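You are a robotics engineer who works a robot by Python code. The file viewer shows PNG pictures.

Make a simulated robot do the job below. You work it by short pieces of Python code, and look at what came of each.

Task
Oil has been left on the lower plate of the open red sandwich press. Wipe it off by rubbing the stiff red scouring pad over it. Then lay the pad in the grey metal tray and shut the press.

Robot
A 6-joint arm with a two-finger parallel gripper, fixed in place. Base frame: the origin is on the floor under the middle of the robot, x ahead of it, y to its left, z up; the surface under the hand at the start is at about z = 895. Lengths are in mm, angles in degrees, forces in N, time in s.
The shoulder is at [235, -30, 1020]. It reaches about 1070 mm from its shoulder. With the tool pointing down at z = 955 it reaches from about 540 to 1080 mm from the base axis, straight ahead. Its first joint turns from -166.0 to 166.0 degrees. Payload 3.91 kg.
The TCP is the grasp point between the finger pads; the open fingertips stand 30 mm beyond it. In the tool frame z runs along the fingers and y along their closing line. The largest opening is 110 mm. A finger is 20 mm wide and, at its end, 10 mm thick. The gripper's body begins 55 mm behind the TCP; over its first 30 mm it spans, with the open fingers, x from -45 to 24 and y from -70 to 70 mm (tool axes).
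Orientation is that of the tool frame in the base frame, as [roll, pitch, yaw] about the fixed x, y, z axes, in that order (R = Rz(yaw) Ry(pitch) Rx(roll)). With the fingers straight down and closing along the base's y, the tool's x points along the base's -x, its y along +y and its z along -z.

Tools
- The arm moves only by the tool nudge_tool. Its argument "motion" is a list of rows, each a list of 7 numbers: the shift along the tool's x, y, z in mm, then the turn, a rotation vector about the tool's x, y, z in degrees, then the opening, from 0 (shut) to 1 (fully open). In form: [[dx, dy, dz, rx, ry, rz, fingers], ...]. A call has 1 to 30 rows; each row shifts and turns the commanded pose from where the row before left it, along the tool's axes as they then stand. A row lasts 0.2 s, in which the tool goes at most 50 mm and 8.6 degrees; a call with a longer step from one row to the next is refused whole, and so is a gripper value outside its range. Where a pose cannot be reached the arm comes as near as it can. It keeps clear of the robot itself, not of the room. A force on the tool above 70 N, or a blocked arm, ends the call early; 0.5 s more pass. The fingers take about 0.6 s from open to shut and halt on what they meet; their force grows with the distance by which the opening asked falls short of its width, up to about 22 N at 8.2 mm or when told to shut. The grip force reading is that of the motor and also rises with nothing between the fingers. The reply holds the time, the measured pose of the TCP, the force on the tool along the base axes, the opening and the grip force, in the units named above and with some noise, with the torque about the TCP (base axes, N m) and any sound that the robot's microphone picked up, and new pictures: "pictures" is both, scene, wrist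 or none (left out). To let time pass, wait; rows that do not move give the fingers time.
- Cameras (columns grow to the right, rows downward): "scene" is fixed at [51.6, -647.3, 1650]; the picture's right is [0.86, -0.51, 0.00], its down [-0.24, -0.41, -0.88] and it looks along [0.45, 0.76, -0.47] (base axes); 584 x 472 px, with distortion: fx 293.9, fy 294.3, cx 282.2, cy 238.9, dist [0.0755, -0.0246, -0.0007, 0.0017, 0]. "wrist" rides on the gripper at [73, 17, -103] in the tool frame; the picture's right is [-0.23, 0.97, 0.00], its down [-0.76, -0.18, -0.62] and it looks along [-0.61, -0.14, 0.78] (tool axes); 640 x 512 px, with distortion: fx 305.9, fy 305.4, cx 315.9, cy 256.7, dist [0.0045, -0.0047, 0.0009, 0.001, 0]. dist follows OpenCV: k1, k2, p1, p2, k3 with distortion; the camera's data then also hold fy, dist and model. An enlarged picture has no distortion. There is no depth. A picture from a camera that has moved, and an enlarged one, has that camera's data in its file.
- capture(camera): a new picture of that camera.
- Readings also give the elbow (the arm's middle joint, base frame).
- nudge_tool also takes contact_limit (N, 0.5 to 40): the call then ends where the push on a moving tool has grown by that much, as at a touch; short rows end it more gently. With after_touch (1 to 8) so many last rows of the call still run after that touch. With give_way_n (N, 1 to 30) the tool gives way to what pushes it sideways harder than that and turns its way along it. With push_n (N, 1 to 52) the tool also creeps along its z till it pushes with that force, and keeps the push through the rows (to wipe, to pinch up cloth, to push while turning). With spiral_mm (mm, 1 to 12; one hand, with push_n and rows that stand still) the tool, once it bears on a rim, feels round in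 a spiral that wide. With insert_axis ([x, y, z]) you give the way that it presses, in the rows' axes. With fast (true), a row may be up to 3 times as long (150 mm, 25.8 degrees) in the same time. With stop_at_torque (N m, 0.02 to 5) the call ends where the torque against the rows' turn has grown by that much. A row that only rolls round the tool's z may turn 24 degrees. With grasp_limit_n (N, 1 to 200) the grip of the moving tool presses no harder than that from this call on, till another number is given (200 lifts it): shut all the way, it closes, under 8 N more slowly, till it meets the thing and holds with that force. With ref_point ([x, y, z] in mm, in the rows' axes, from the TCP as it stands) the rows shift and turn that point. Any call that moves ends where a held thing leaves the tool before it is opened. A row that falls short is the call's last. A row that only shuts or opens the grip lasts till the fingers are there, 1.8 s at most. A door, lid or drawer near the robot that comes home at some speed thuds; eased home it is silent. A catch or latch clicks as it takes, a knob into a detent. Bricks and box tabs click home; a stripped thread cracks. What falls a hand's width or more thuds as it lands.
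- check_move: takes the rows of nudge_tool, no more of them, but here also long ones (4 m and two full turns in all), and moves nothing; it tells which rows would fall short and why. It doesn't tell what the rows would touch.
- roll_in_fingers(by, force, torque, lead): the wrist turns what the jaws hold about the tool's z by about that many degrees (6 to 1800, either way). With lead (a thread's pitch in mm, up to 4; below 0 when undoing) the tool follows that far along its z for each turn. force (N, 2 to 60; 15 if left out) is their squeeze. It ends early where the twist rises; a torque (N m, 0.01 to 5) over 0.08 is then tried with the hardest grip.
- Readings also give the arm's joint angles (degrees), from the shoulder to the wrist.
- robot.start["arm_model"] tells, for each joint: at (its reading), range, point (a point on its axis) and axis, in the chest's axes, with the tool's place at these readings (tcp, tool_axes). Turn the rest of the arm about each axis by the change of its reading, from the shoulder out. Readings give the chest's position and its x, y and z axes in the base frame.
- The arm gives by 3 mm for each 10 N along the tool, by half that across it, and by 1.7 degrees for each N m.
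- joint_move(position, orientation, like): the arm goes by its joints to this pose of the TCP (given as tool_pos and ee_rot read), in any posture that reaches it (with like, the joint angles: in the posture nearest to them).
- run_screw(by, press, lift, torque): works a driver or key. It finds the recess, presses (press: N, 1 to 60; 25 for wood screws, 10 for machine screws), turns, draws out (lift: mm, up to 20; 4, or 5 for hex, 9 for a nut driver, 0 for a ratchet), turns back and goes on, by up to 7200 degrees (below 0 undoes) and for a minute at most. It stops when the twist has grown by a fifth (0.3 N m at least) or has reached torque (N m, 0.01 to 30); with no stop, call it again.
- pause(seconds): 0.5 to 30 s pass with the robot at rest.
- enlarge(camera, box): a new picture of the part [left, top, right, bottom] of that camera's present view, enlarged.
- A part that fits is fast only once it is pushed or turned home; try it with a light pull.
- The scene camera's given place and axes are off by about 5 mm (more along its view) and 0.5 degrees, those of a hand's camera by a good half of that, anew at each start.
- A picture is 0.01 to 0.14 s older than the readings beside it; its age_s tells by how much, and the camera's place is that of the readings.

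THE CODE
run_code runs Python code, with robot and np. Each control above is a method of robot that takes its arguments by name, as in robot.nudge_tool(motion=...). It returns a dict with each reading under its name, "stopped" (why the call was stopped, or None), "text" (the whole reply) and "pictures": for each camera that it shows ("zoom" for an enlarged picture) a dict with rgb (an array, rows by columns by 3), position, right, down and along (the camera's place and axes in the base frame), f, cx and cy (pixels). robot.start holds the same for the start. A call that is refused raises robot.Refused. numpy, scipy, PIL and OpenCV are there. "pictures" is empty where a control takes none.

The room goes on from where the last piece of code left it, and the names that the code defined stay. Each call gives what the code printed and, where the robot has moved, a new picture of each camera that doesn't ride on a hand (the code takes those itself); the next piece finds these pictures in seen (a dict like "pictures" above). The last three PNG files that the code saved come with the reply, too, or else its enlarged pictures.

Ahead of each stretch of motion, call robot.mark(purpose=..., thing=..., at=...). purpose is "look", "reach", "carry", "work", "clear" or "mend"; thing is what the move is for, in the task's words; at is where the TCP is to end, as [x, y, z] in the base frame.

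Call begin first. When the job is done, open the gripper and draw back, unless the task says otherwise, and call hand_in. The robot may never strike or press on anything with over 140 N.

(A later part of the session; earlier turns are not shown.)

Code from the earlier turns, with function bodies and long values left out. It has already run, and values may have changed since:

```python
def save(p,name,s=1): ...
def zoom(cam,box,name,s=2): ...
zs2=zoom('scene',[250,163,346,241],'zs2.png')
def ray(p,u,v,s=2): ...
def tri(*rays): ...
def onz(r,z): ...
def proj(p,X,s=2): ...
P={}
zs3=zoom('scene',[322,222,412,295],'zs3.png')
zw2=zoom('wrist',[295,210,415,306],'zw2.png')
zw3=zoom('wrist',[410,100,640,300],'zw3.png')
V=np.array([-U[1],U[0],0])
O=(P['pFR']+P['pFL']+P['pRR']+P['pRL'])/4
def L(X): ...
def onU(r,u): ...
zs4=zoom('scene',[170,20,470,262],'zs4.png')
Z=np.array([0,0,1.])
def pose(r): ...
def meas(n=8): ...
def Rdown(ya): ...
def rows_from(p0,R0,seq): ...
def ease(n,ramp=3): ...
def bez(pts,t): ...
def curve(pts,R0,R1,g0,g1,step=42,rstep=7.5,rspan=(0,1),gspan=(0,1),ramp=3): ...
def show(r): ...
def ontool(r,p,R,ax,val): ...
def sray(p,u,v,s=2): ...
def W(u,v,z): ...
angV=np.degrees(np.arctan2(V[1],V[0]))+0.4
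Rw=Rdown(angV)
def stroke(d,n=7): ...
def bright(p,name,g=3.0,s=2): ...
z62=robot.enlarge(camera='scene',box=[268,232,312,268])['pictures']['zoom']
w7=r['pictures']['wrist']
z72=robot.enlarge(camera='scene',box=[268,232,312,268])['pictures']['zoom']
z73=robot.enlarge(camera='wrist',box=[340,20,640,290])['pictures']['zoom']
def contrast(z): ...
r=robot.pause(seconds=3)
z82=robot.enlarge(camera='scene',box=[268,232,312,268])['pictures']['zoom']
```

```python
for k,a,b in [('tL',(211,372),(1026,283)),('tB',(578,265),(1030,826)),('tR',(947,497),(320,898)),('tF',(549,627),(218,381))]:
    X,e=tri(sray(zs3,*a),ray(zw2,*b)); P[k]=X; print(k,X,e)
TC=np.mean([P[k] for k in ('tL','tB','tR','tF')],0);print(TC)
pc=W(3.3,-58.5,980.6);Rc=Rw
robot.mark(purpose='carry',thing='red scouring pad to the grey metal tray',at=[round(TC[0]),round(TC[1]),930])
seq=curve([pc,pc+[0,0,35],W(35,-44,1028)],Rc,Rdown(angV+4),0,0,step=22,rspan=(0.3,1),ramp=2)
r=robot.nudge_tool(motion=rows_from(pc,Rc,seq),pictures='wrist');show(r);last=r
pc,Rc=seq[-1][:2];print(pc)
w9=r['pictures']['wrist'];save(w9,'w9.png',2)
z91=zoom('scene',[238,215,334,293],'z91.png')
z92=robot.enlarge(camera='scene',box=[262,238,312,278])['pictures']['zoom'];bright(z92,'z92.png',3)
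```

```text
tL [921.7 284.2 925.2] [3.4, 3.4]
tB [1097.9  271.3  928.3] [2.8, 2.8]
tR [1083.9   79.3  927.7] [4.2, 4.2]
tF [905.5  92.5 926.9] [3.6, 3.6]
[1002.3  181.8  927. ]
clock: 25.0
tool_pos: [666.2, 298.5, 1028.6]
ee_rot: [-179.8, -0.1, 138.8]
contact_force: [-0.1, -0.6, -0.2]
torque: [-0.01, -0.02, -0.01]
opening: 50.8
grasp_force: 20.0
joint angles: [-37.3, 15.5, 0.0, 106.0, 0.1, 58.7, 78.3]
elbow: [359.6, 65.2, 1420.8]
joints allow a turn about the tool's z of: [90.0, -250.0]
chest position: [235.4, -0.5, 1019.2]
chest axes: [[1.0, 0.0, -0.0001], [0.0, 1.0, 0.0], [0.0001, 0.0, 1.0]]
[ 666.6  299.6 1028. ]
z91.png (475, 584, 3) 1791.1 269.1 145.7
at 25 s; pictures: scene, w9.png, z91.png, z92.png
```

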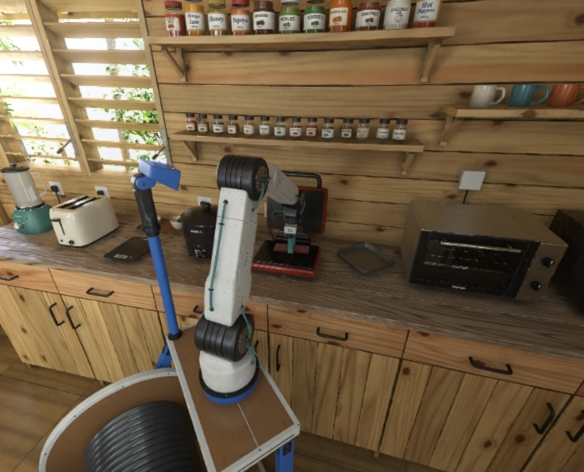

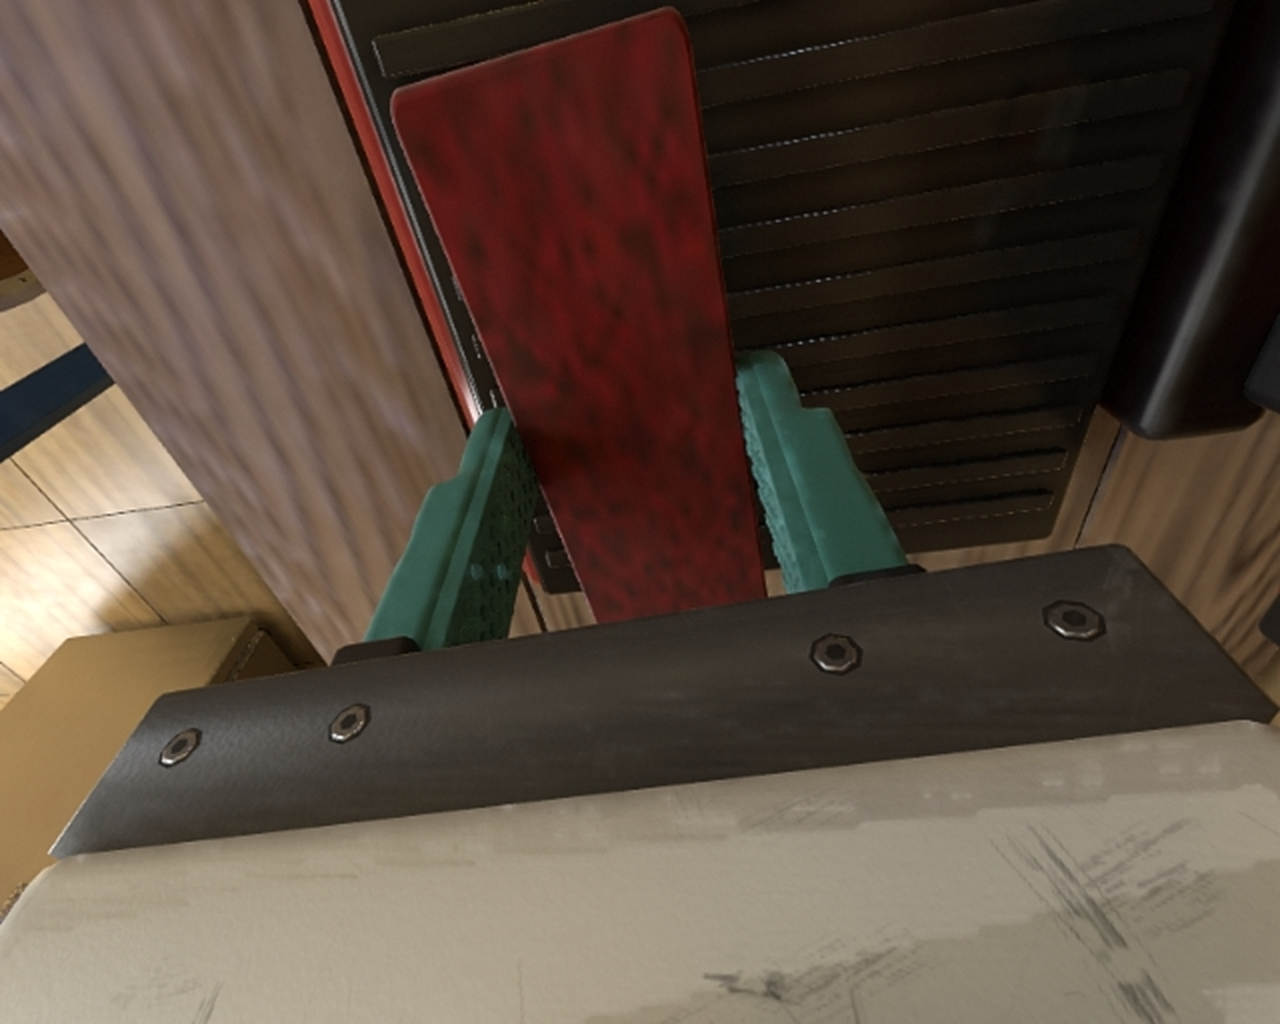

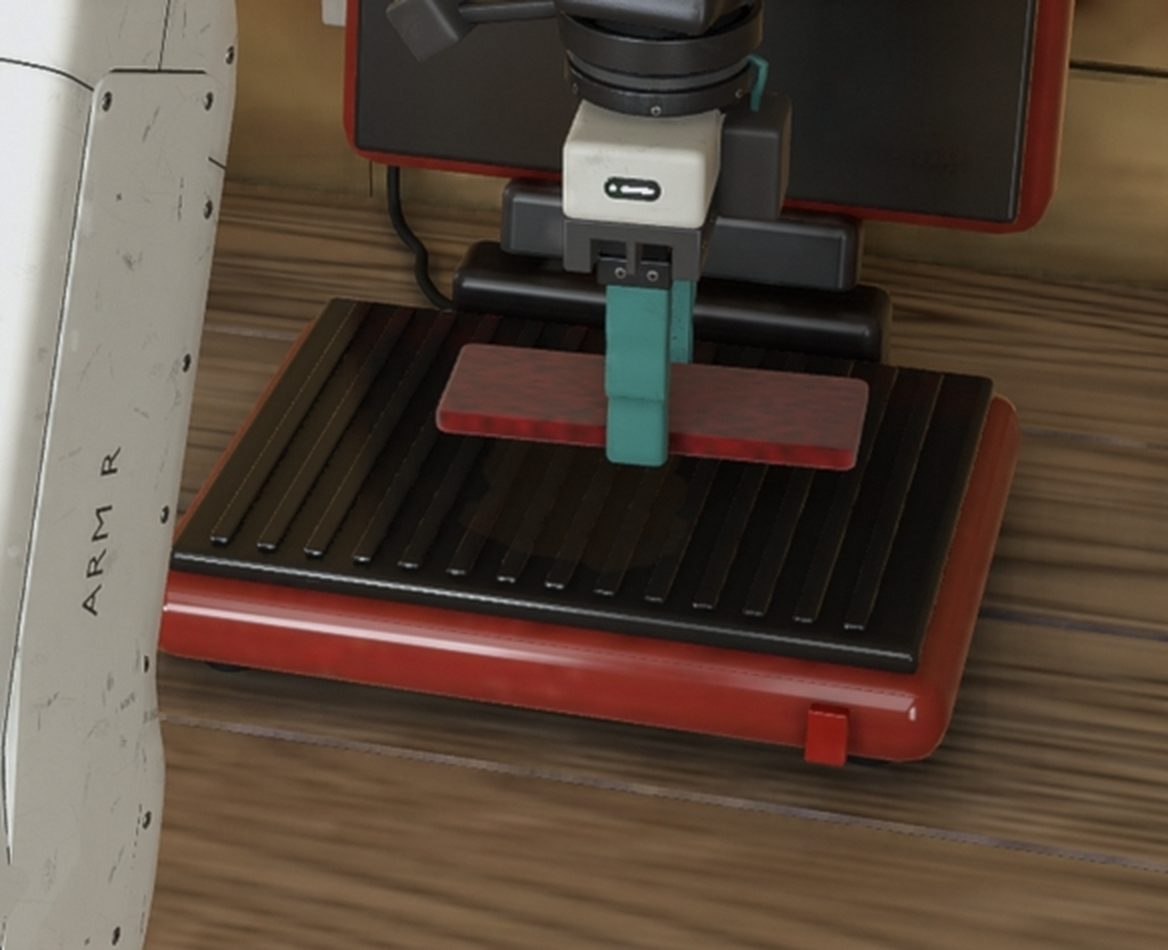

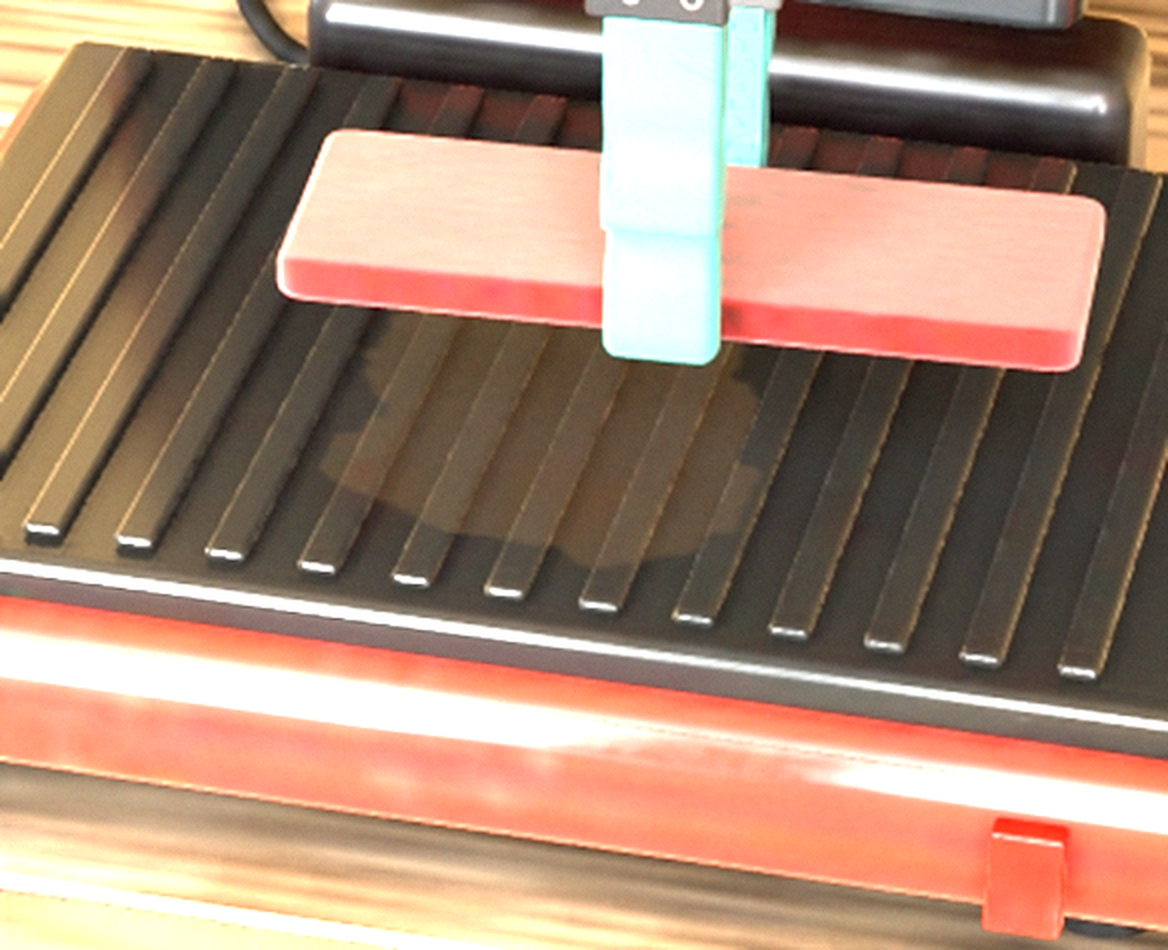

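```python
Rt=Rdown(85.6)
tg=np.array([1003,181.5,975.])
seq=curve([pc,pc+[90,-30,30],tg+[-20,7,85],tg],Rc,Rt,0,0,step=44,rspan=(0,.85))
rows=rows_from(pc,Rc,seq)
ck=robot.check_move(motion=rows)['text'];print(ck)
if 'every row is in reach' in ck:
    r=robot.nudge_tool(motion=rows,pictures='wrist');show(r);last=r
    pc,Rc=seq[-1][:2]
    w10=r['pictures']['wrist'];save(w10,'w10.png',2)
    z101=zoom('scene',[322,212,412,285],'z101.png')
```

```text
every row is in reach
clock: 27.8
tool_pos: [1003.7, 181.9, 976.5]
ee_rot: [-179.9, -0.1, 175.3]
contact_force: [0.8, -0.3, -0.9]
torque: [-0.04, -0.02, 0.0]
opening: 50.8
grasp_force: 20.2
joint angles: [-15.4, 53.3, 0.0, 50.5, -0.1, 76.3, 20.1]
elbow: [590.2, 66.7, 1241.1]
joints allow a turn about the tool's z of: [150.0, -190.0]
chest position: [235.4, -0.6, 1019.2]
chest axes: [[1.0, 0.0, -0.0001], [0.0, 1.0, 0.0], [0.0001, 0.0, 1.0]]
z101.png (475, 584, 3) 1920.4 -255.0 174.9
at 28 s; pictures: scene, w10.png, z101.png
```

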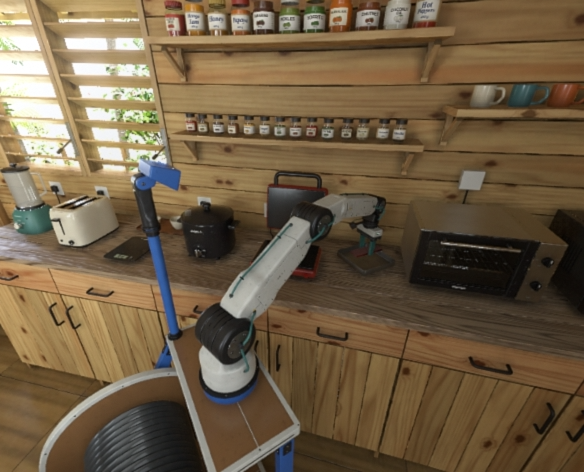

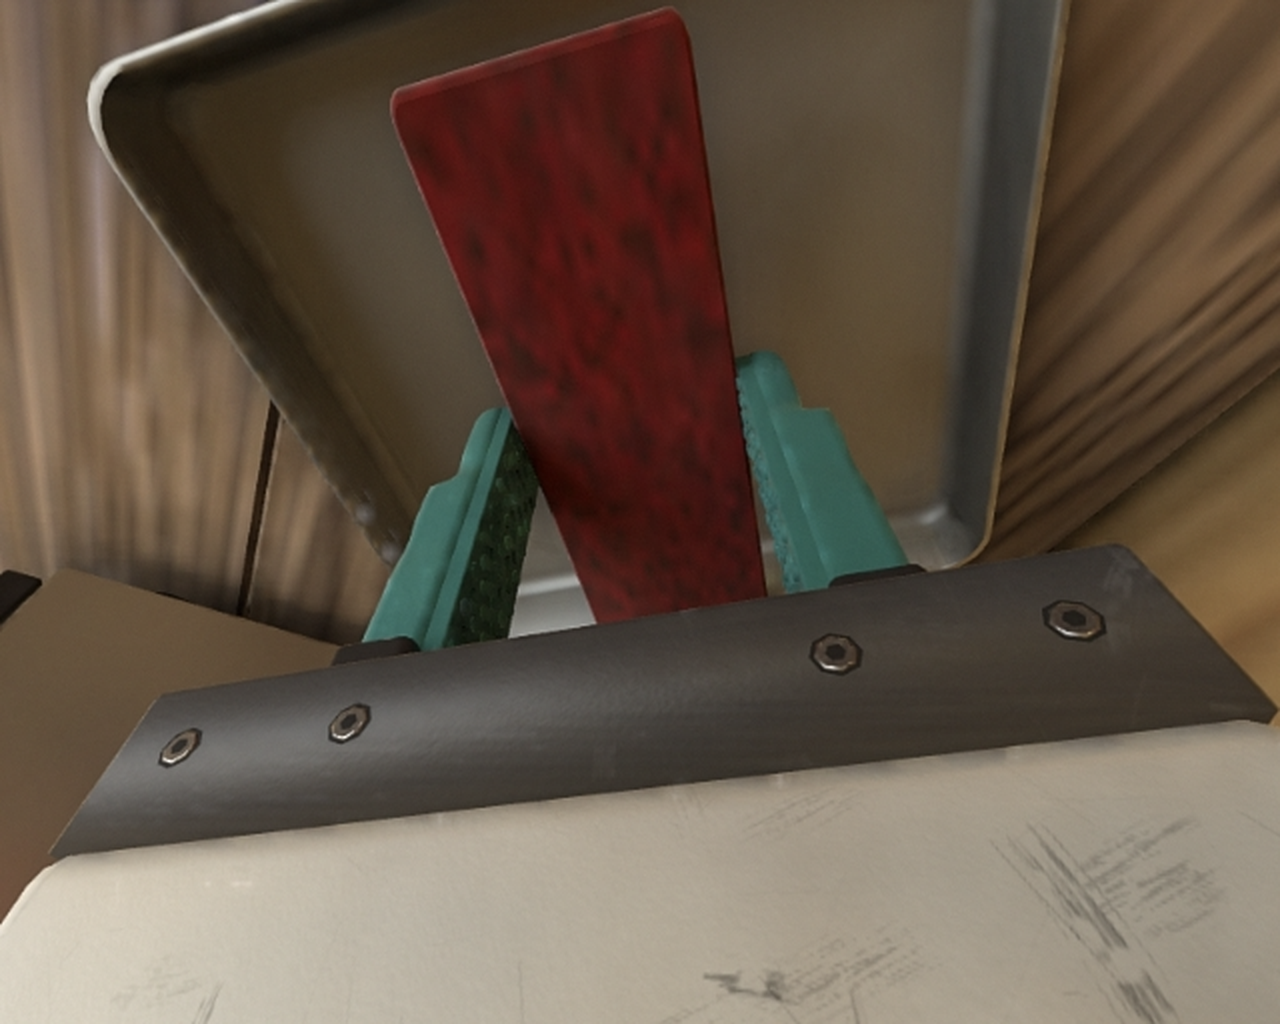

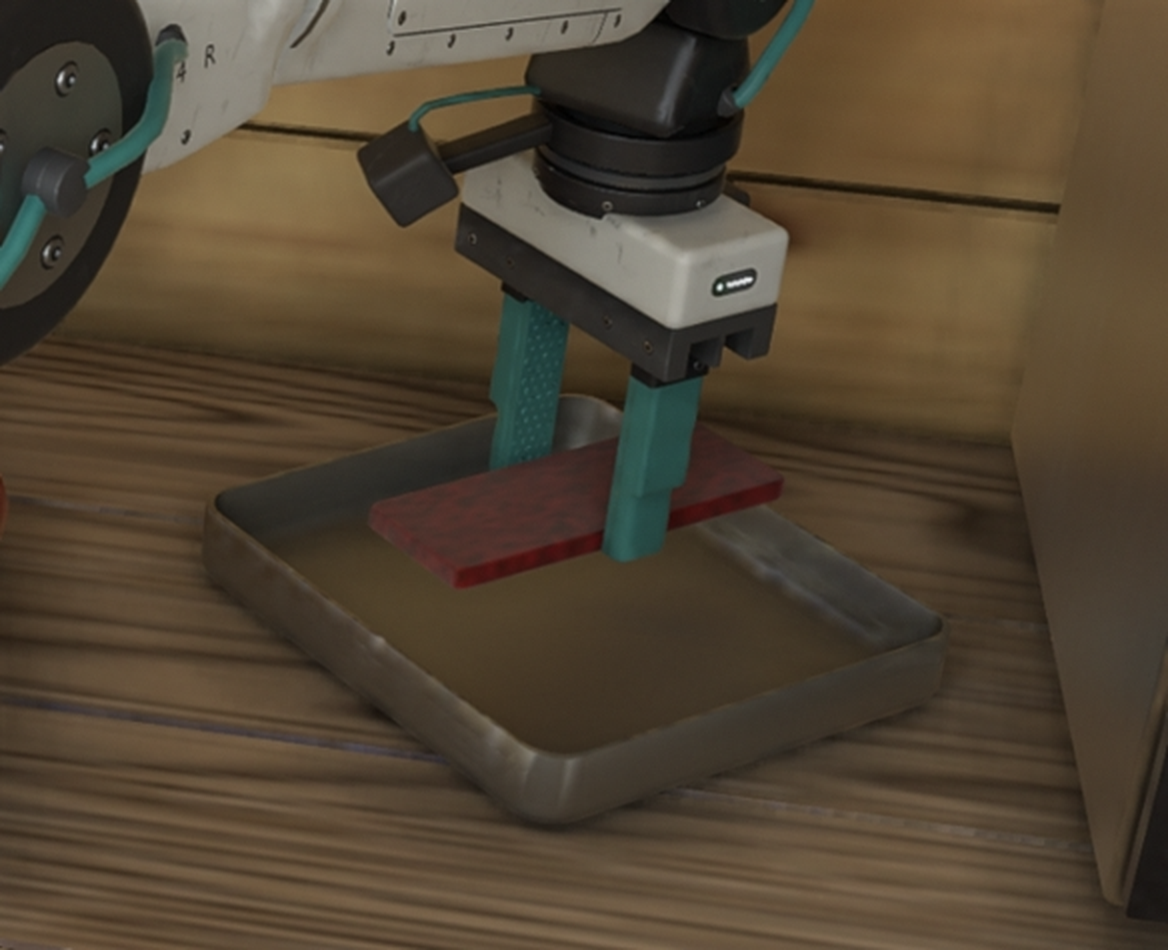

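```python
p,R=pose(last)
for q in [(108,150),(385,560),(125,68),(290,5),(1062,5),(988,520),(950,566)]:
    print(q,R.T@(onz(ray(w10,*q),926)-p))
for q in [(400,90),(665,8)]: print(ontool(ray(w10,*q),p,R,2,21))
# wall foot
for q in [(1055,548),(1275,372)]: print(L(onz(ray(w10,*q),895)))
```

```text
(108, 150) [  80.7 -100.2   50.8]
(385, 560) [-44.  -98.4  50.6]
(125, 68) [ 92.3 -86.2  50.8]
(290, 5) [ 93.3 -48.   50.7]
(1062, 5) [59.8 95.9 50.4]
(988, 520) [-70.9  97.9  50.2]
(950, 566) [-89.3  87.9  50.2]
[ 75.8 -23.9  21. ]
[76.1 20.7 21. ]
[355.7 299.4 895. ]
[270.7 298.2 895. ]
at 28 s; pictures: none, as the robot has not moved
```

```python
seq=curve([pc,np.array([1002.3,181,934.])],Rc,Rt,0,0,step=18,ramp=2)
r=robot.nudge_tool(motion=rows_from(pc,Rc,seq));print(r['tool_pos'],r['contact_force'],r['stopped'])
r=robot.nudge_tool(motion=[[0,0,d,0,0,0,0] for d in (3,2,1.5,1.5,1.5,1.5)],contact_limit=2.5,pictures='wrist');show(r);last=r
w11=r['pictures']['wrist'];save(w11,'w11.png',2)
z111=zoom('scene',[322,212,412,285],'z111.png')
```

```text
[1002.1, 180.0, 934.8] [0.1, 0.2, 0.0] None
clock: 30.3
tool_pos: [1002.3, 180.6, 929.2]
ee_rot: [-179.9, -0.1, 175.3]
contact_force: [1.3, -0.5, 0.6]
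torque: [0.0, -0.02, -0.01]
opening: 50.8
grasp_force: 19.4
joint angles: [-15.4, 55.0, 0.0, 53.6, -0.1, 71.5, 20.1]
elbow: [598.4, 72.2, 1233.8]
joints allow a turn about the tool's z of: [150.0, -190.0]
chest position: [235.4, -0.6, 1019.2]
chest axes: [[1.0, 0.0, -0.0001], [0.0, 1.0, 0.0], [0.0001, 0.0, 1.0]]
stopped in row 5: the force on the tool changed by as much as was asked; the commanded pose now lies on the row's line, as far along as the tool got
z111.png (475, 584, 3) 1920.4 -255.0 174.9
at 30 s; pictures: scene, w11.png, z111.png
```

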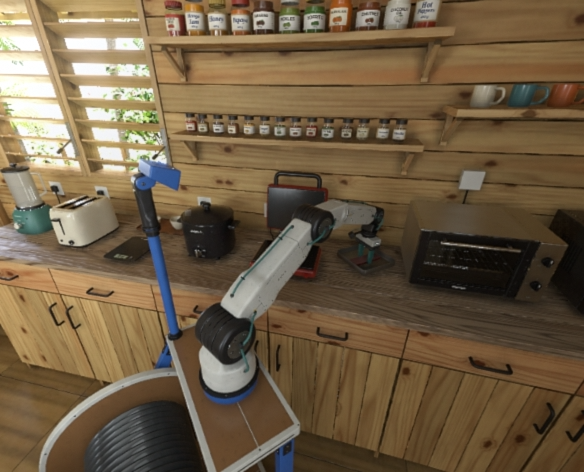

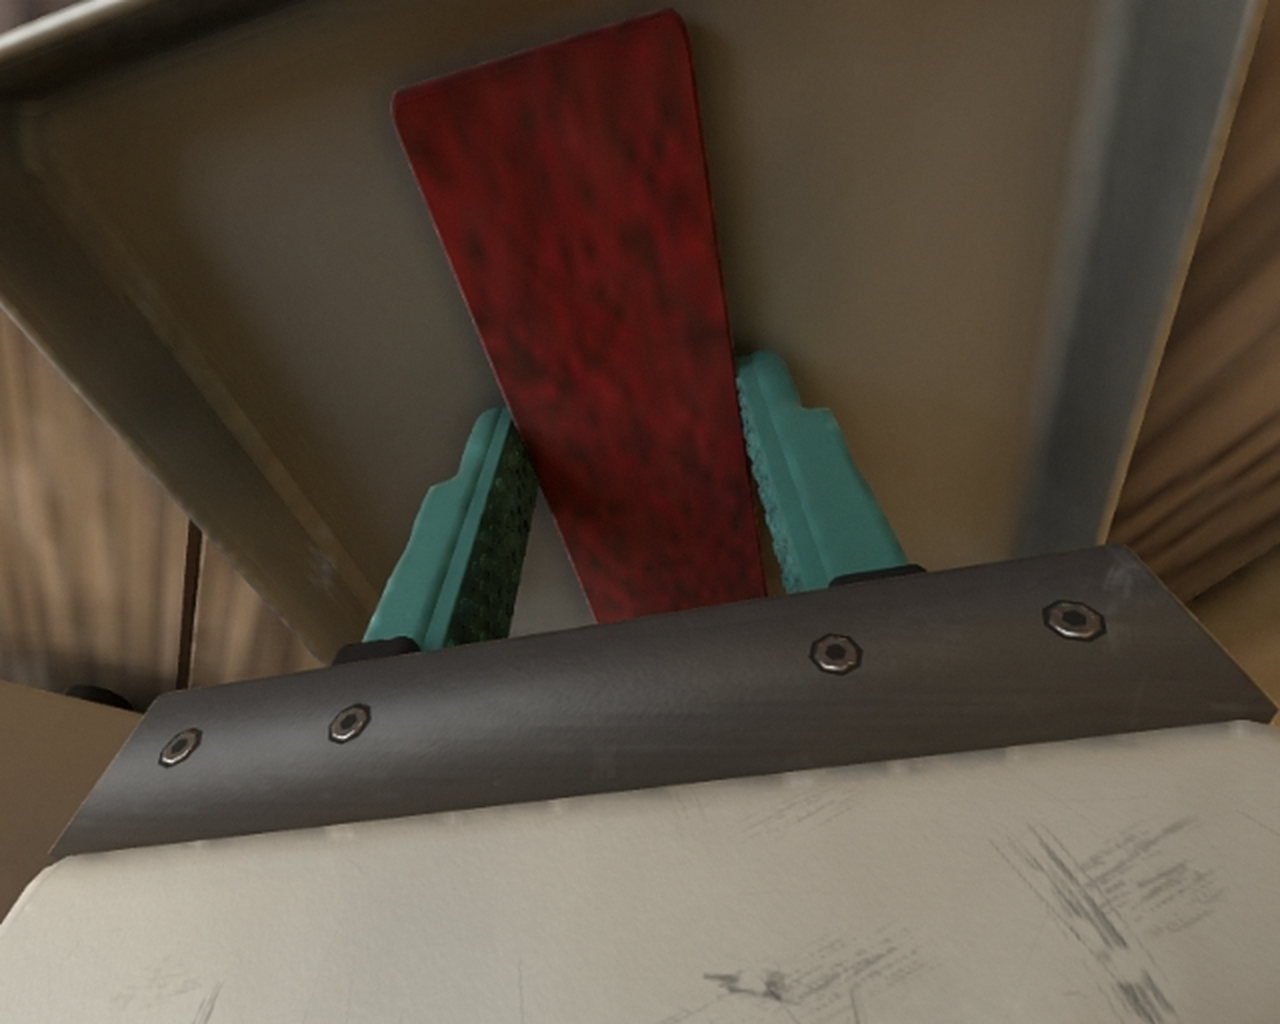

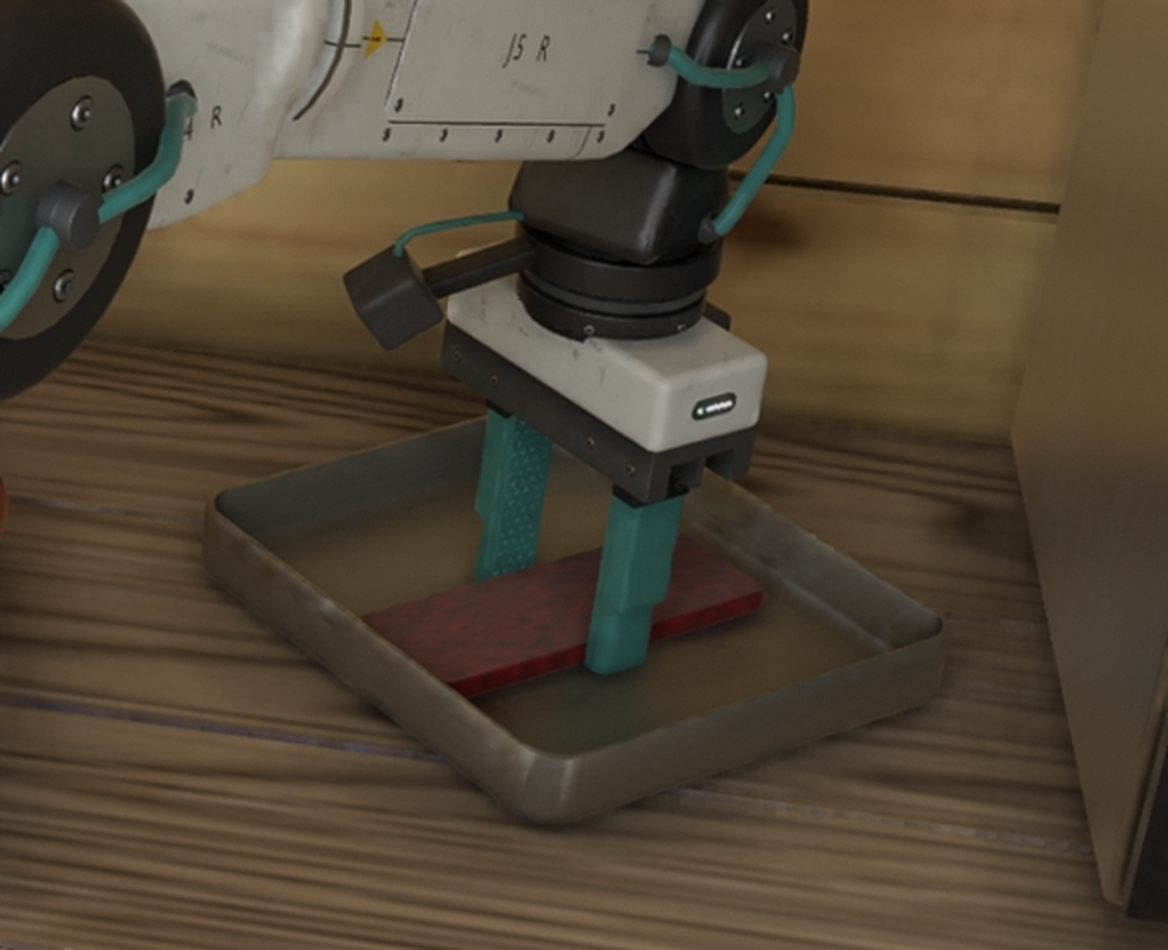

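```python
robot.mark(purpose='clear',thing='red scouring pad',at=[1002,181,985])
r=robot.nudge_tool(motion=[[0,0,0,0,0,0,1]],pictures='wrist');show(r);last=r
w12=r['pictures']['wrist'];save(w12,'w12.png',2)
for k,a,b in [('lidBL',(209,779),(778,101)),('lidBR',(872,853),(186,679))]:
    X,e=tri(sray(zs2,*a),ray(zw3,*b)); P[k]=X; print(k,L(X),e)
def line_U(r1,r2):
    # a line along U seen by two rays: intersect in the V-z plane
    (o1,d1),(o2,d2)=r1,r2
    A=np.array([[d1@V,-d2@V],[d1[2],-d2[2]]]);t=np.linalg.solve(A,[(o2-o1)@V,o2[2]-o1[2]])
    return L(o1+t[0]*d1),L(o2+t[1]*d2)
print('lid top edge',line_U(sray(zs2,300,300),ray(zw3,1200,492)),line_U(sray(zs2,480,315),ray(zw3,900,712)))
print('handle',line_U(sray(zs2,480,134),ray(zw3,1200,853)))
print('handle foot',tri(sray(zs2,317,268),ray(zw3,1245,562)))
for q in [(480,106),(480,162),(317,200),(846,240)]:
    o,d=sray(zs2,*q); t=(200-(o-O)@V)/(d@V); print(L(o+t*d))
# shelf front edge and wall
for q in [(915,597),(975,462)]:
    o,d=sray(zs4,*q); t=(299-(o-O)@V)/(d@V); print('shelf',L(o+t*d))
o,d=sray(zs4,975,462);zsh=(o+d*(299-(o-O)@V)/(d@V))[2];print(L(onz(sray(zs4,990,486),zsh)))
```

```text
clock: 31.2
tool_pos: [1002.1, 179.8, 928.9]
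ee_rot: [180.0, 0.0, 175.6]
contact_force: [0.3, 0.4, 0.3]
mean force: [0.3, -0.21, 0.47]
torque: [0.01, -0.02, 0.01]
opening: 109.4
grasp_force: 0.0
joint angles: [-15.3, 54.8, 0.0, 54.0, 0.0, 71.2, 19.6]
elbow: [597.0, 71.3, 1234.0]
joints allow a turn about the tool's z of: [150.0, -190.0]
chest position: [235.4, -0.5, 1019.2]
chest axes: [[1.0, 0.0, -0.0001], [0.0, 1.0, 0.0], [0.0001, 0.0, 1.0]]
lidBL [-133.1  133.4 1006.4] [1.5, 1.5]
lidBR [ 140.6  138.4 1003.3] [3.2, 3.2]
lid top edge (array([ -96.9,  156.1, 1208.3]), array([-104. ,  156.1, 1208.3])) (array([ -25.1,  158.6, 1207.5]), array([ -27.1,  158.6, 1207.5]))
handle (array([ -30.5,  177.4, 1273.2]), array([ -45.7,  177.4, 1273.2]))
handle foot (array([ 733.1,  553.2, 1212.8]), [1.3, 1.3])
[ -35.9  200.  1277.8]
[ -35.6  200.  1255.7]
[-102.   200.  1235.3]
[ 109.7  200.  1235.9]
shelf [ 476.3  299.  1272.1]
shelf [ 511.   299.  1426.2]
[ 506.   155.  1426.2]
at 31 s; pictures: scene, w12.png
```

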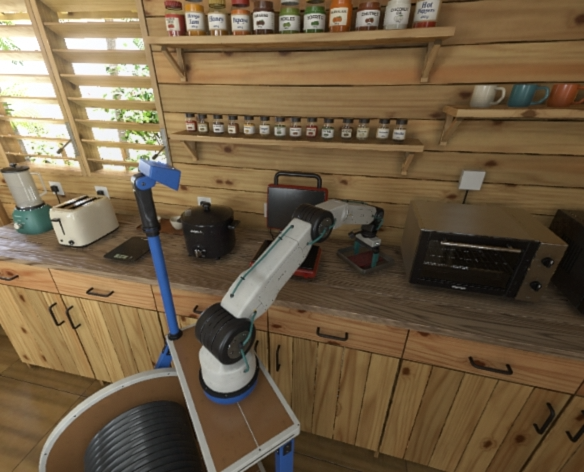

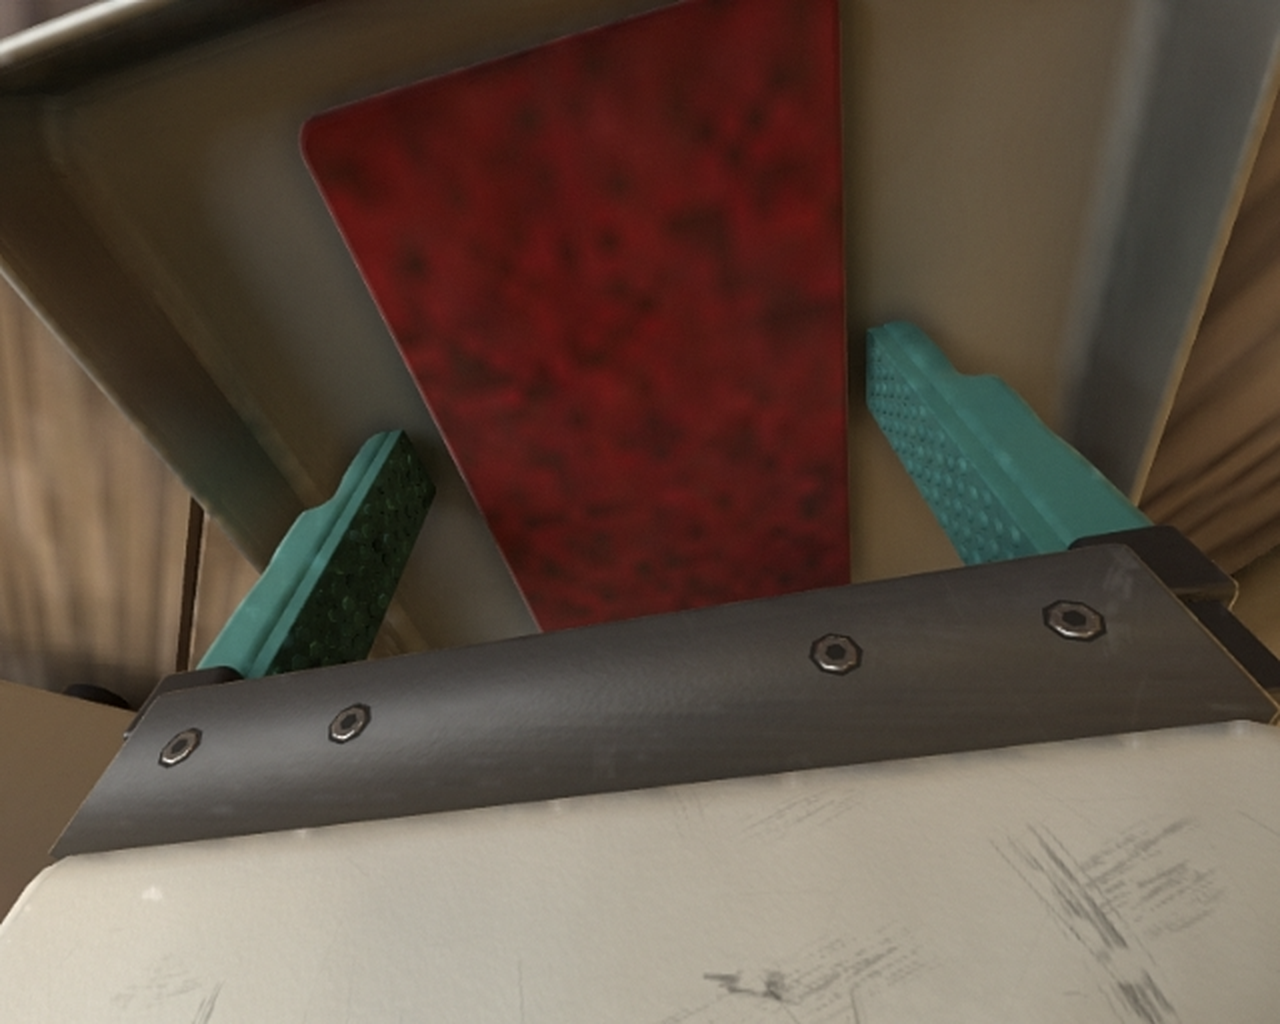

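```python
def Rp(phi):
    a=np.radians(phi); z=np.cos(a)*V-np.sin(a)*Z; y=np.sin(a)*V+np.cos(a)*Z
    return np.column_stack([np.cross(y,z),y,z])
UH=-28
bar=W(UH,177.4,1273.2);Rh=Rp(32)
pre=bar-Rh[:,2]*58
pc=np.array([1002.2,180.4,929.]);Rc=Rt
seq=curve([pc,pc+[0,0,150],W(300,20,1130),W(60,-40,1390),pre-Rh[:,2]*80,pre],Rc,Rh,1,0.55,step=46,rspan=(0.1,.9),gspan=(0.3,0.8))
def box(x0,x1,y0,y1,z0,z1): return np.array([[x,y,z] for x in np.linspace(x0,x1,4) for y in np.linspace(y0,y1,5) for z in np.linspace(z0,z1,5)])
def hand(g): return np.vstack([box(-10,10,-55*g-15,-55*g,-55,30),box(-10,10,55*g,55*g+15,-55,30),box(-48,24,-70,70,-110,-55),box(60,105,-5,40,-140,-90),box(-45,45,-45,45,-255,-110)])
def dbox(X,lo,hi): return np.linalg.norm(np.maximum(0,np.maximum(np.array(lo)-X,X-np.array(hi))),axis=1).min()
def clr(q,Q,g):
    X=np.array([L(q+Q@h) for h in hand(g)])
    return np.array([dbox(X,[-600,150,1400],[520,300,1540]),dbox(X,[-150,135,950],[160,200,1220]),dbox(X,[-115,165,1220],[125,190,1285])])
for q,Q,g in seq+[(bar,Rh,.55)]: print(L(q),round(g,2),clr(q,Q,g))
Hh=np.array([140,961.6])
def arc(th,phi,Rr=313.6): 
    a=np.radians(th); return W(UH,Hh[0]-Rr*np.cos(a),Hh[1]+Rr*np.sin(a)),Rp(phi),0.
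phi_of=lambda th: np.interp(th,[0,96.8],[56,32])
full=seq+[(bar,Rh,.55)]+[arc(t,phi_of(t)) for t in (80,60,40,25,12,0)]
print(len(full),robot.check_move(motion=rows_from(pc,Rc,full))['text'])
```

```text
[355.8 110.2 939. ] 1.0 [206.  110.1 176.6]
[354.4 108.4 963.3] 1.0 [181.7 110.1 173.9]
[ 348.3  101.6 1001. ] 1.0 [143.3 109.7 172. ]
[ 335.1   90.1 1040.2] 1.0 [102.5 110.3 165.3]
[ 316.3   77.  1076.7] 1.0 [ 83.2 103.1 154. ]
[ 293.5   64.1 1110.9] 1.0 [ 94.5  88.  140.5]
[ 267.8   52.4 1143.4] 0.94 [116.8  69.7 126.2]
[ 239.7   42.3 1174.5] 0.88 [119.8  53.5 110.4]
[ 209.7   34.2 1204.3] 0.82 [114.   44.7  89.3]
[ 178.    28.4 1232.8] 0.76 [113.2  48.   82.1]
[ 144.6   25.5 1259.8] 0.7 [107.5  70.1  79.7]
[ 109.5   26.2 1284.8] 0.64 [106.4  91.7  81.9]
[  72.8   31.8 1306.6] 0.59 [100.5 108.2  87. ]
[  35.2   44.7 1322.9] 0.55 [ 79.7 103.8  88.5]
[   0.1   68.3 1328.6] 0.55 [58.9 85.4 76.3]
[ -21.6   98.7 1320.1] 0.55 [50.2 57.6 51.3]
[ -27.5  119.6 1309.1] 0.55 [40.  37.5 34.1]
[ -28.   128.2 1303.9] 0.55 [32.2 30.1 27.4]
[ -28.   177.4 1273.2] 0.55 [23.7  0.   0. ]
25 would fall short: row 25 (row 25: joint 3 at its end (1 is at the shoulder); short by 28.0 mm and 1.0 degrees; no clear posture reaches the last pose from here; it does with the tool turned by [-11.0, 11.0, 0.0] degrees about the base axes)
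at 31 s; pictures: scene
```

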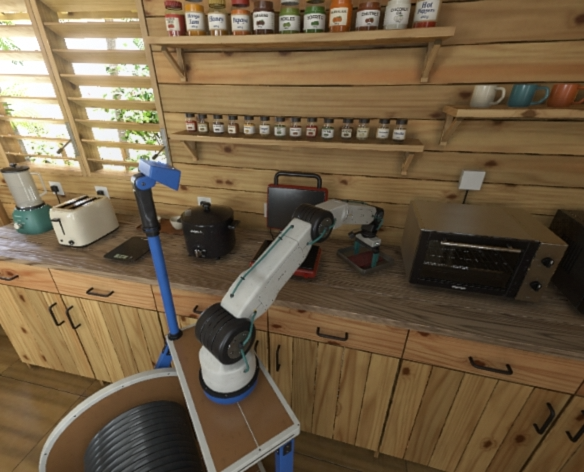

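```python
for UH in (-28,4,40):
  for pe in (62,65,68,71):
    phi_of=lambda th: np.interp(th,[0,96.8],[pe,32])
    full=[seq[4],seq[10],(W(UH,177.4,1273.2),Rh,.55)]+[arc(t,phi_of(t),318) for t in (80,60,40,25,12,-1.5)]
    print(UH,pe,robot.check_move(motion=rows_from(pc,Rc,full))['text'][:130])
```

```text
-28 62 every row is in reach
-28 65 every row is in reach
-28 68 every row is in reach
-28 71 every row is in reach
4 62 every row is in reach
4 65 every row is in reach
4 68 every row is in reach
4 71 every row is in reach
40 62 every row is in reach
40 65 every row is in reach
40 68 every row is in reach
40 71 every row is in reach
at 31 s; pictures: scene
```

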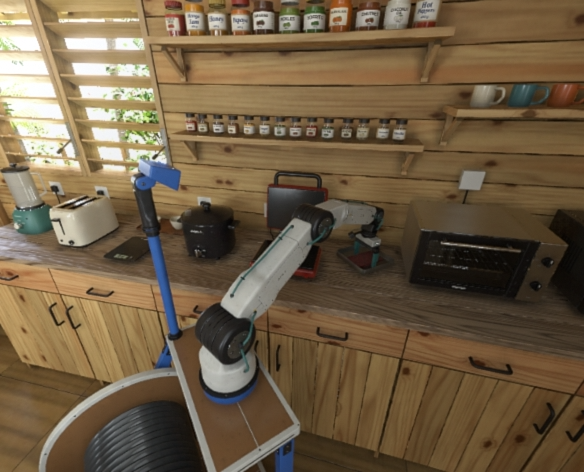

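```python
UH=2
bar=W(UH,177.4,1273.2);pre=bar-Rh[:,2]*58
seq=curve([pc,pc+[0,0,150],W(310,15,1130),W(80,-45,1390),pre-Rh[:,2]*80,pre],Rc,Rh,1,0.55,step=46,rspan=(0.1,.9),gspan=(0.3,0.8))
print(np.min([clr(*s) for s in seq],0))
robot.mark(purpose='reach',thing='handle of the sandwich press lid',at=bar.round(0).tolist())
r=robot.nudge_tool(motion=rows_from(pc,Rc,seq),pictures='wrist');show(r);last=r
pc,Rc=seq[-1][:2];print(L(pc),L(pose(r)[0]))
w13=r['pictures']['wrist'];save(w13,'w13.png',2)
z131=zoom('scene',[235,115,355,212],'z131.png')
z132=robot.enlarge(camera='scene',box=[245,215,405,295])['pictures']['zoom'];bright(z132,'z132.png',2)
```

```text
[32.2 30.1 27.4]
clock: 35.1
tool_pos: [766.2, 445.2, 1303.2]
ee_rot: [122.3, 0.2, 134.9]
contact_force: [0.6, 0.3, 0.3]
torque: [-0.02, -0.02, 0.0]
opening: 60.5
grasp_force: 0.1
joint angles: [-40.9, 9.0, 0.0, 89.9, 8.2, 23.5, 80.2]
elbow: [313.9, 42.7, 1438.7]
joints allow a turn about the tool's z of: [90.0, -250.0]
chest position: [235.3, -0.5, 1019.2]
chest axes: [[1.0, 0.0, -0.0001], [0.0, 1.0, 0.0], [0.0001, 0.0, 1.0]]
[   2.   128.2 1303.9] [   1.7  129.2 1303.2]
z131.png (475, 584, 3) 1437.8 230.3 601.2
at 35 s; pictures: scene, w13.png, z131.png, z132.png
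```

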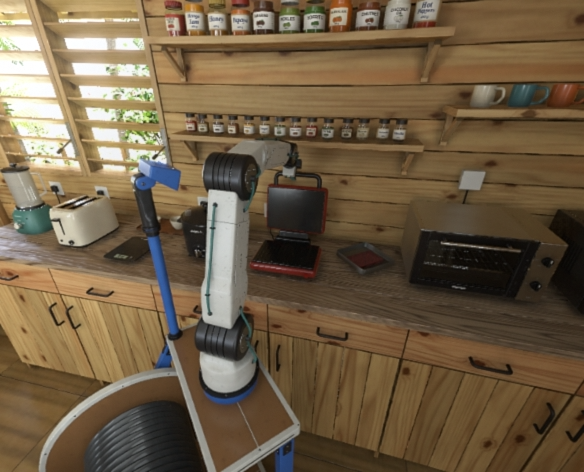

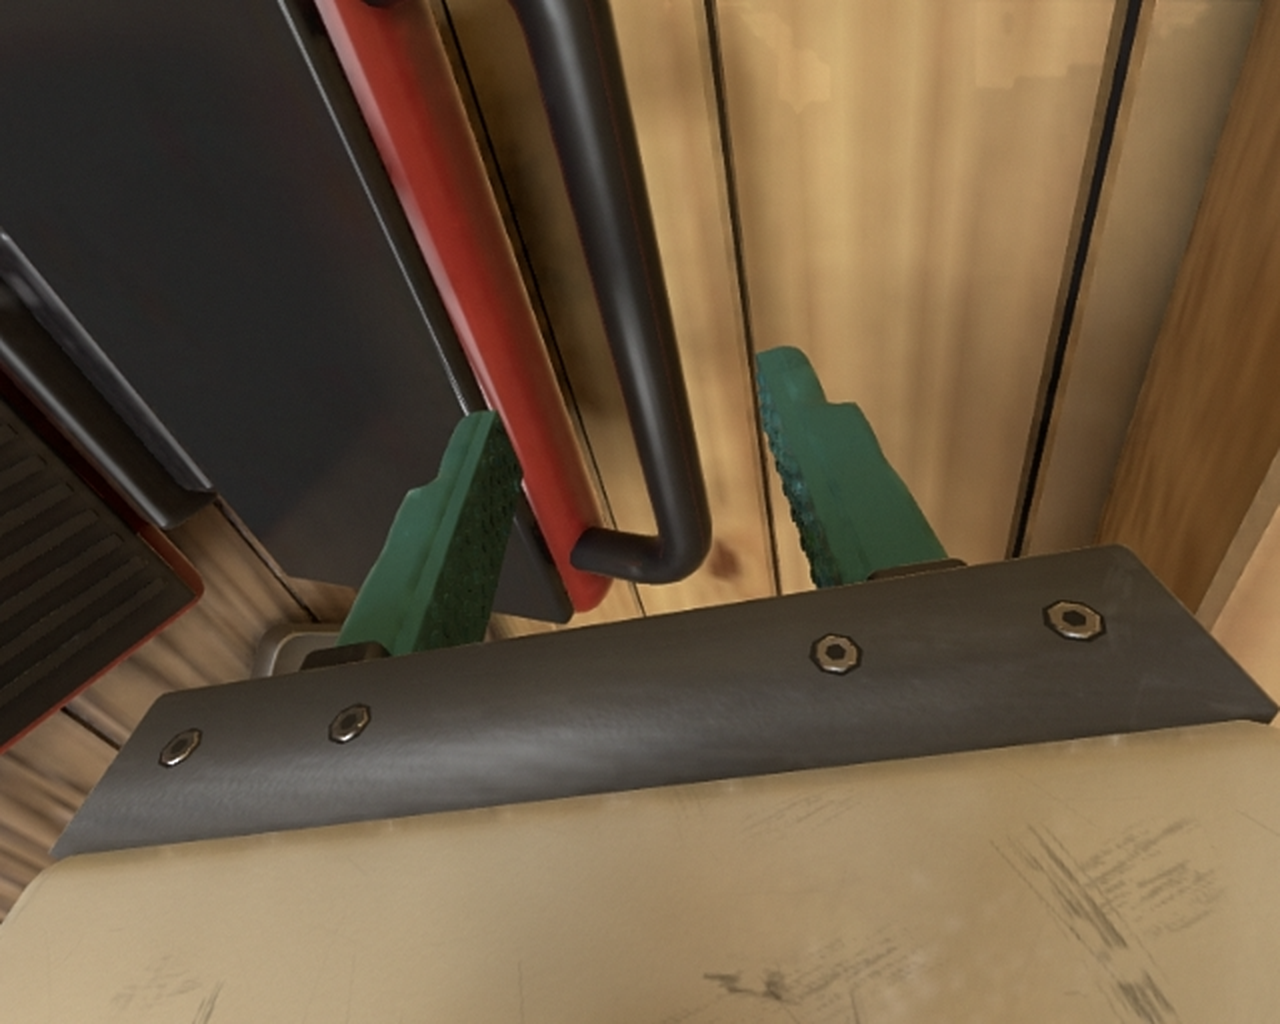

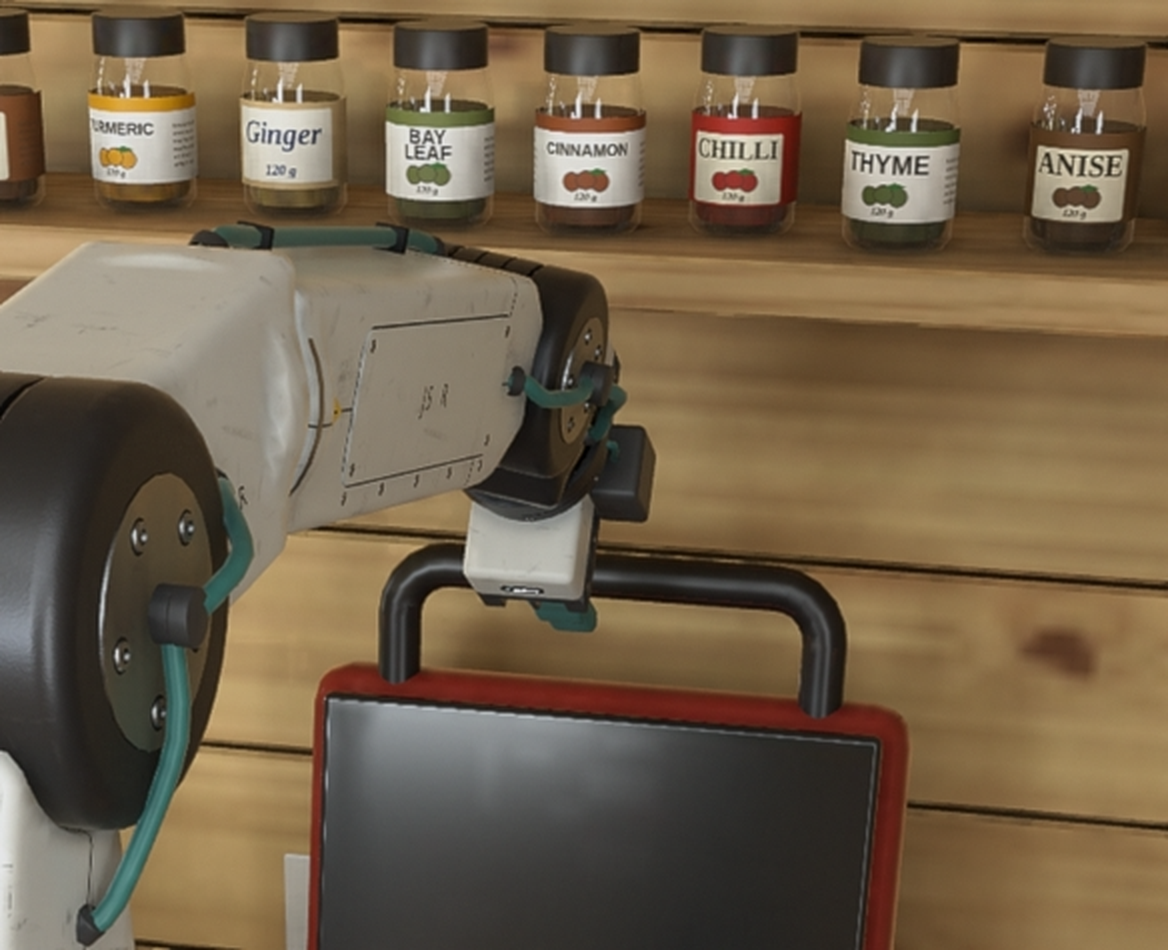

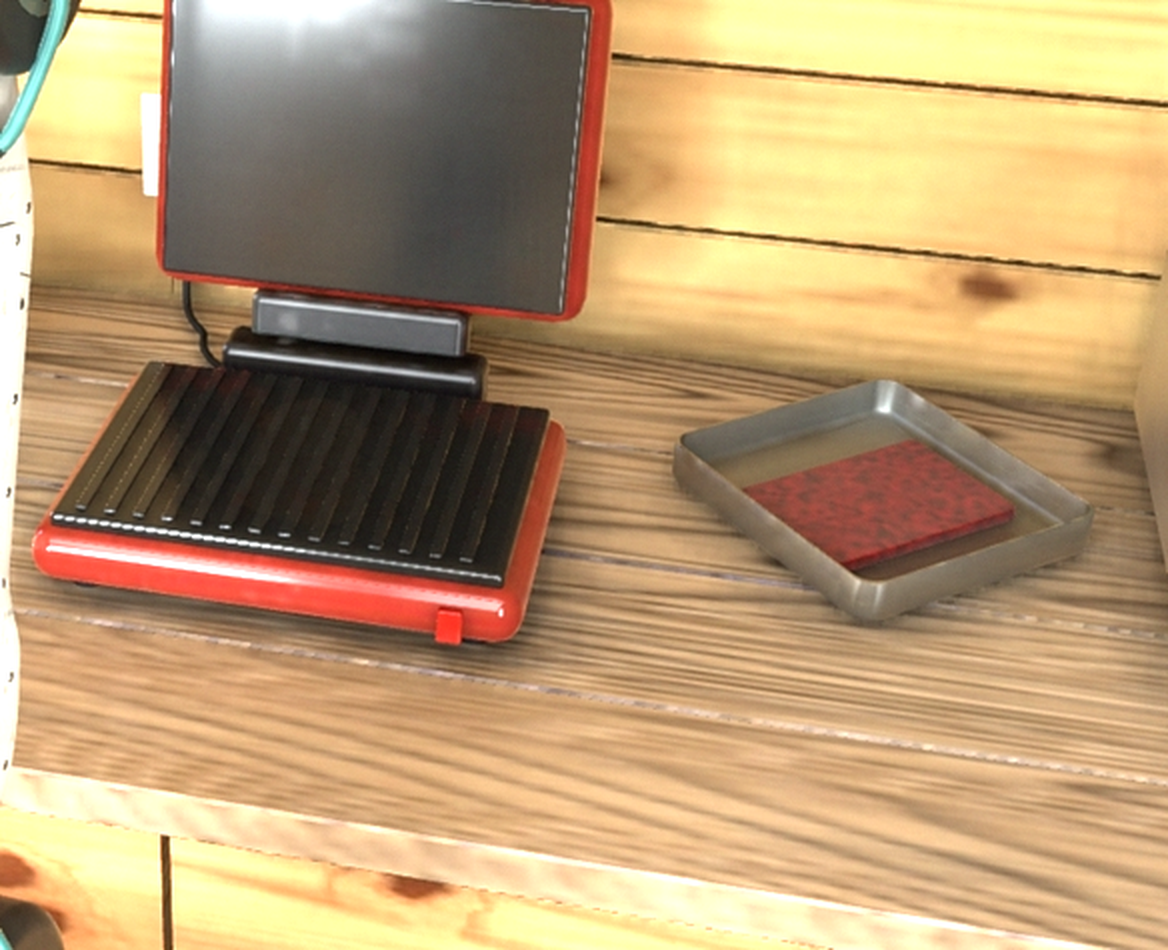

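```python
z133=robot.enlarge(camera='scene',box=[248,228,324,290])['pictures']['zoom'];bright(z133,'z133.png',3.5)
z134=robot.enlarge(camera='scene',box=[268,232,312,268])['pictures']['zoom'];print(contrast(z134))
p,R=pose(last)
for q in [(584,100),(633,300),(678,500)]:
    print('bar',line_U(ray(w13,*q),ray(zw3,1200,853)))
def barfit(pic,a,b,rad=10):
    # a,b: pixels on the two outlines of the bar
    o,d1=ray(pic,*a);_,d2=ray(pic,*b)
    a1=np.arctan2(d1[2],d1@V);a2=np.arctan2(d2[2],d2@V);D=rad/np.sin(abs(a1-a2)/2);m=(a1+a2)/2
    return L(o)[1:]+D*np.array([np.cos(m),np.sin(m)]),D
print(barfit(w13,(541,100),(628,100)),barfit(w13,(597,300),(668,300)))
print('lid top edge',line_U(ray(w13,368,200),ray(zw3,1200,492)))
print('foot R',[L(tri(ray(w13,580,552),sray(zs2,842,310))[0])])
print('lidBR',L(tri(ray(w13,287,575),ray(zw3,186,679),sray(zs2,872,853))[0]),L(onU(ray(w13,287,575),140)))
print('lidTR',L(onU(ray(w13,565,622),140)),'pRR',L(onU(ray(w13,194,598),140)),L(onz(ray(w13,194,598),951)))
print('shelf lower front edge',line_U(ray(w13,1235,530),sray(z131,800,313)),'rear',line_U(ray(w13,1180,260),ray(w13,1180,260+1e-3)) if 0 else '')
o,d=ray(w13,1180,260);print(L(o+d*(299-(o-O)@V)/(d@V)))
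print('plate rear from w9',L(onz(ray(w9,1052,537),951)),L(onz(ray(w9,1180,160),951)),'front',L(onz(ray(w7,268,0),951)),L(onz(ray(w7,470,430),951)))
```

```text
[[28.8 25.1 20.6]
 [29.  25.1 20.6]
 [29.  24.4 19.9]
 [25.6 22.5 19.3]]
bar (array([ -58.5,  223. , 1244.4]), array([ -45.3,  223. , 1244.4]))
bar (array([   5.6,  234.2, 1237.3]), array([ -45.2,  234.2, 1237.3]))
bar (array([  98.2,  231.3, 1239.2]), array([ -45.2,  231.3, 1239.2]))
(array([ 192.3, 1267.6]), np.float64(175.19588479092872)) (array([ 195.1, 1266.2]), np.float64(178.26497117942458))
lid top edge (array([ -49.4,  178.2, 1190.3]), array([-106.8,  178.2, 1190.3]))
foot R [array([ 109.1,  195.3, 1207.2])]
lidBR [ 140.3  140.2 1001.7] [ 140.   140.7 1000.2]
lidTR [ 140.   176.2 1198. ] pRR [140.  102.4 951.1] [140.  102.4 951. ]
shelf lower front edge (array([  17.4,  165.4, 1401.9]), array([  93.6,  165.4, 1401.9])) rear 
[  20.9  299.  1396.3]
plate rear from w9 [136.9 102.8 951. ] [  7.1 101.7 951. ] front [ -88.1 -101.4  951. ] [ -1.2 -99.6 951. ]
at 35 s; pictures: z133.png
```

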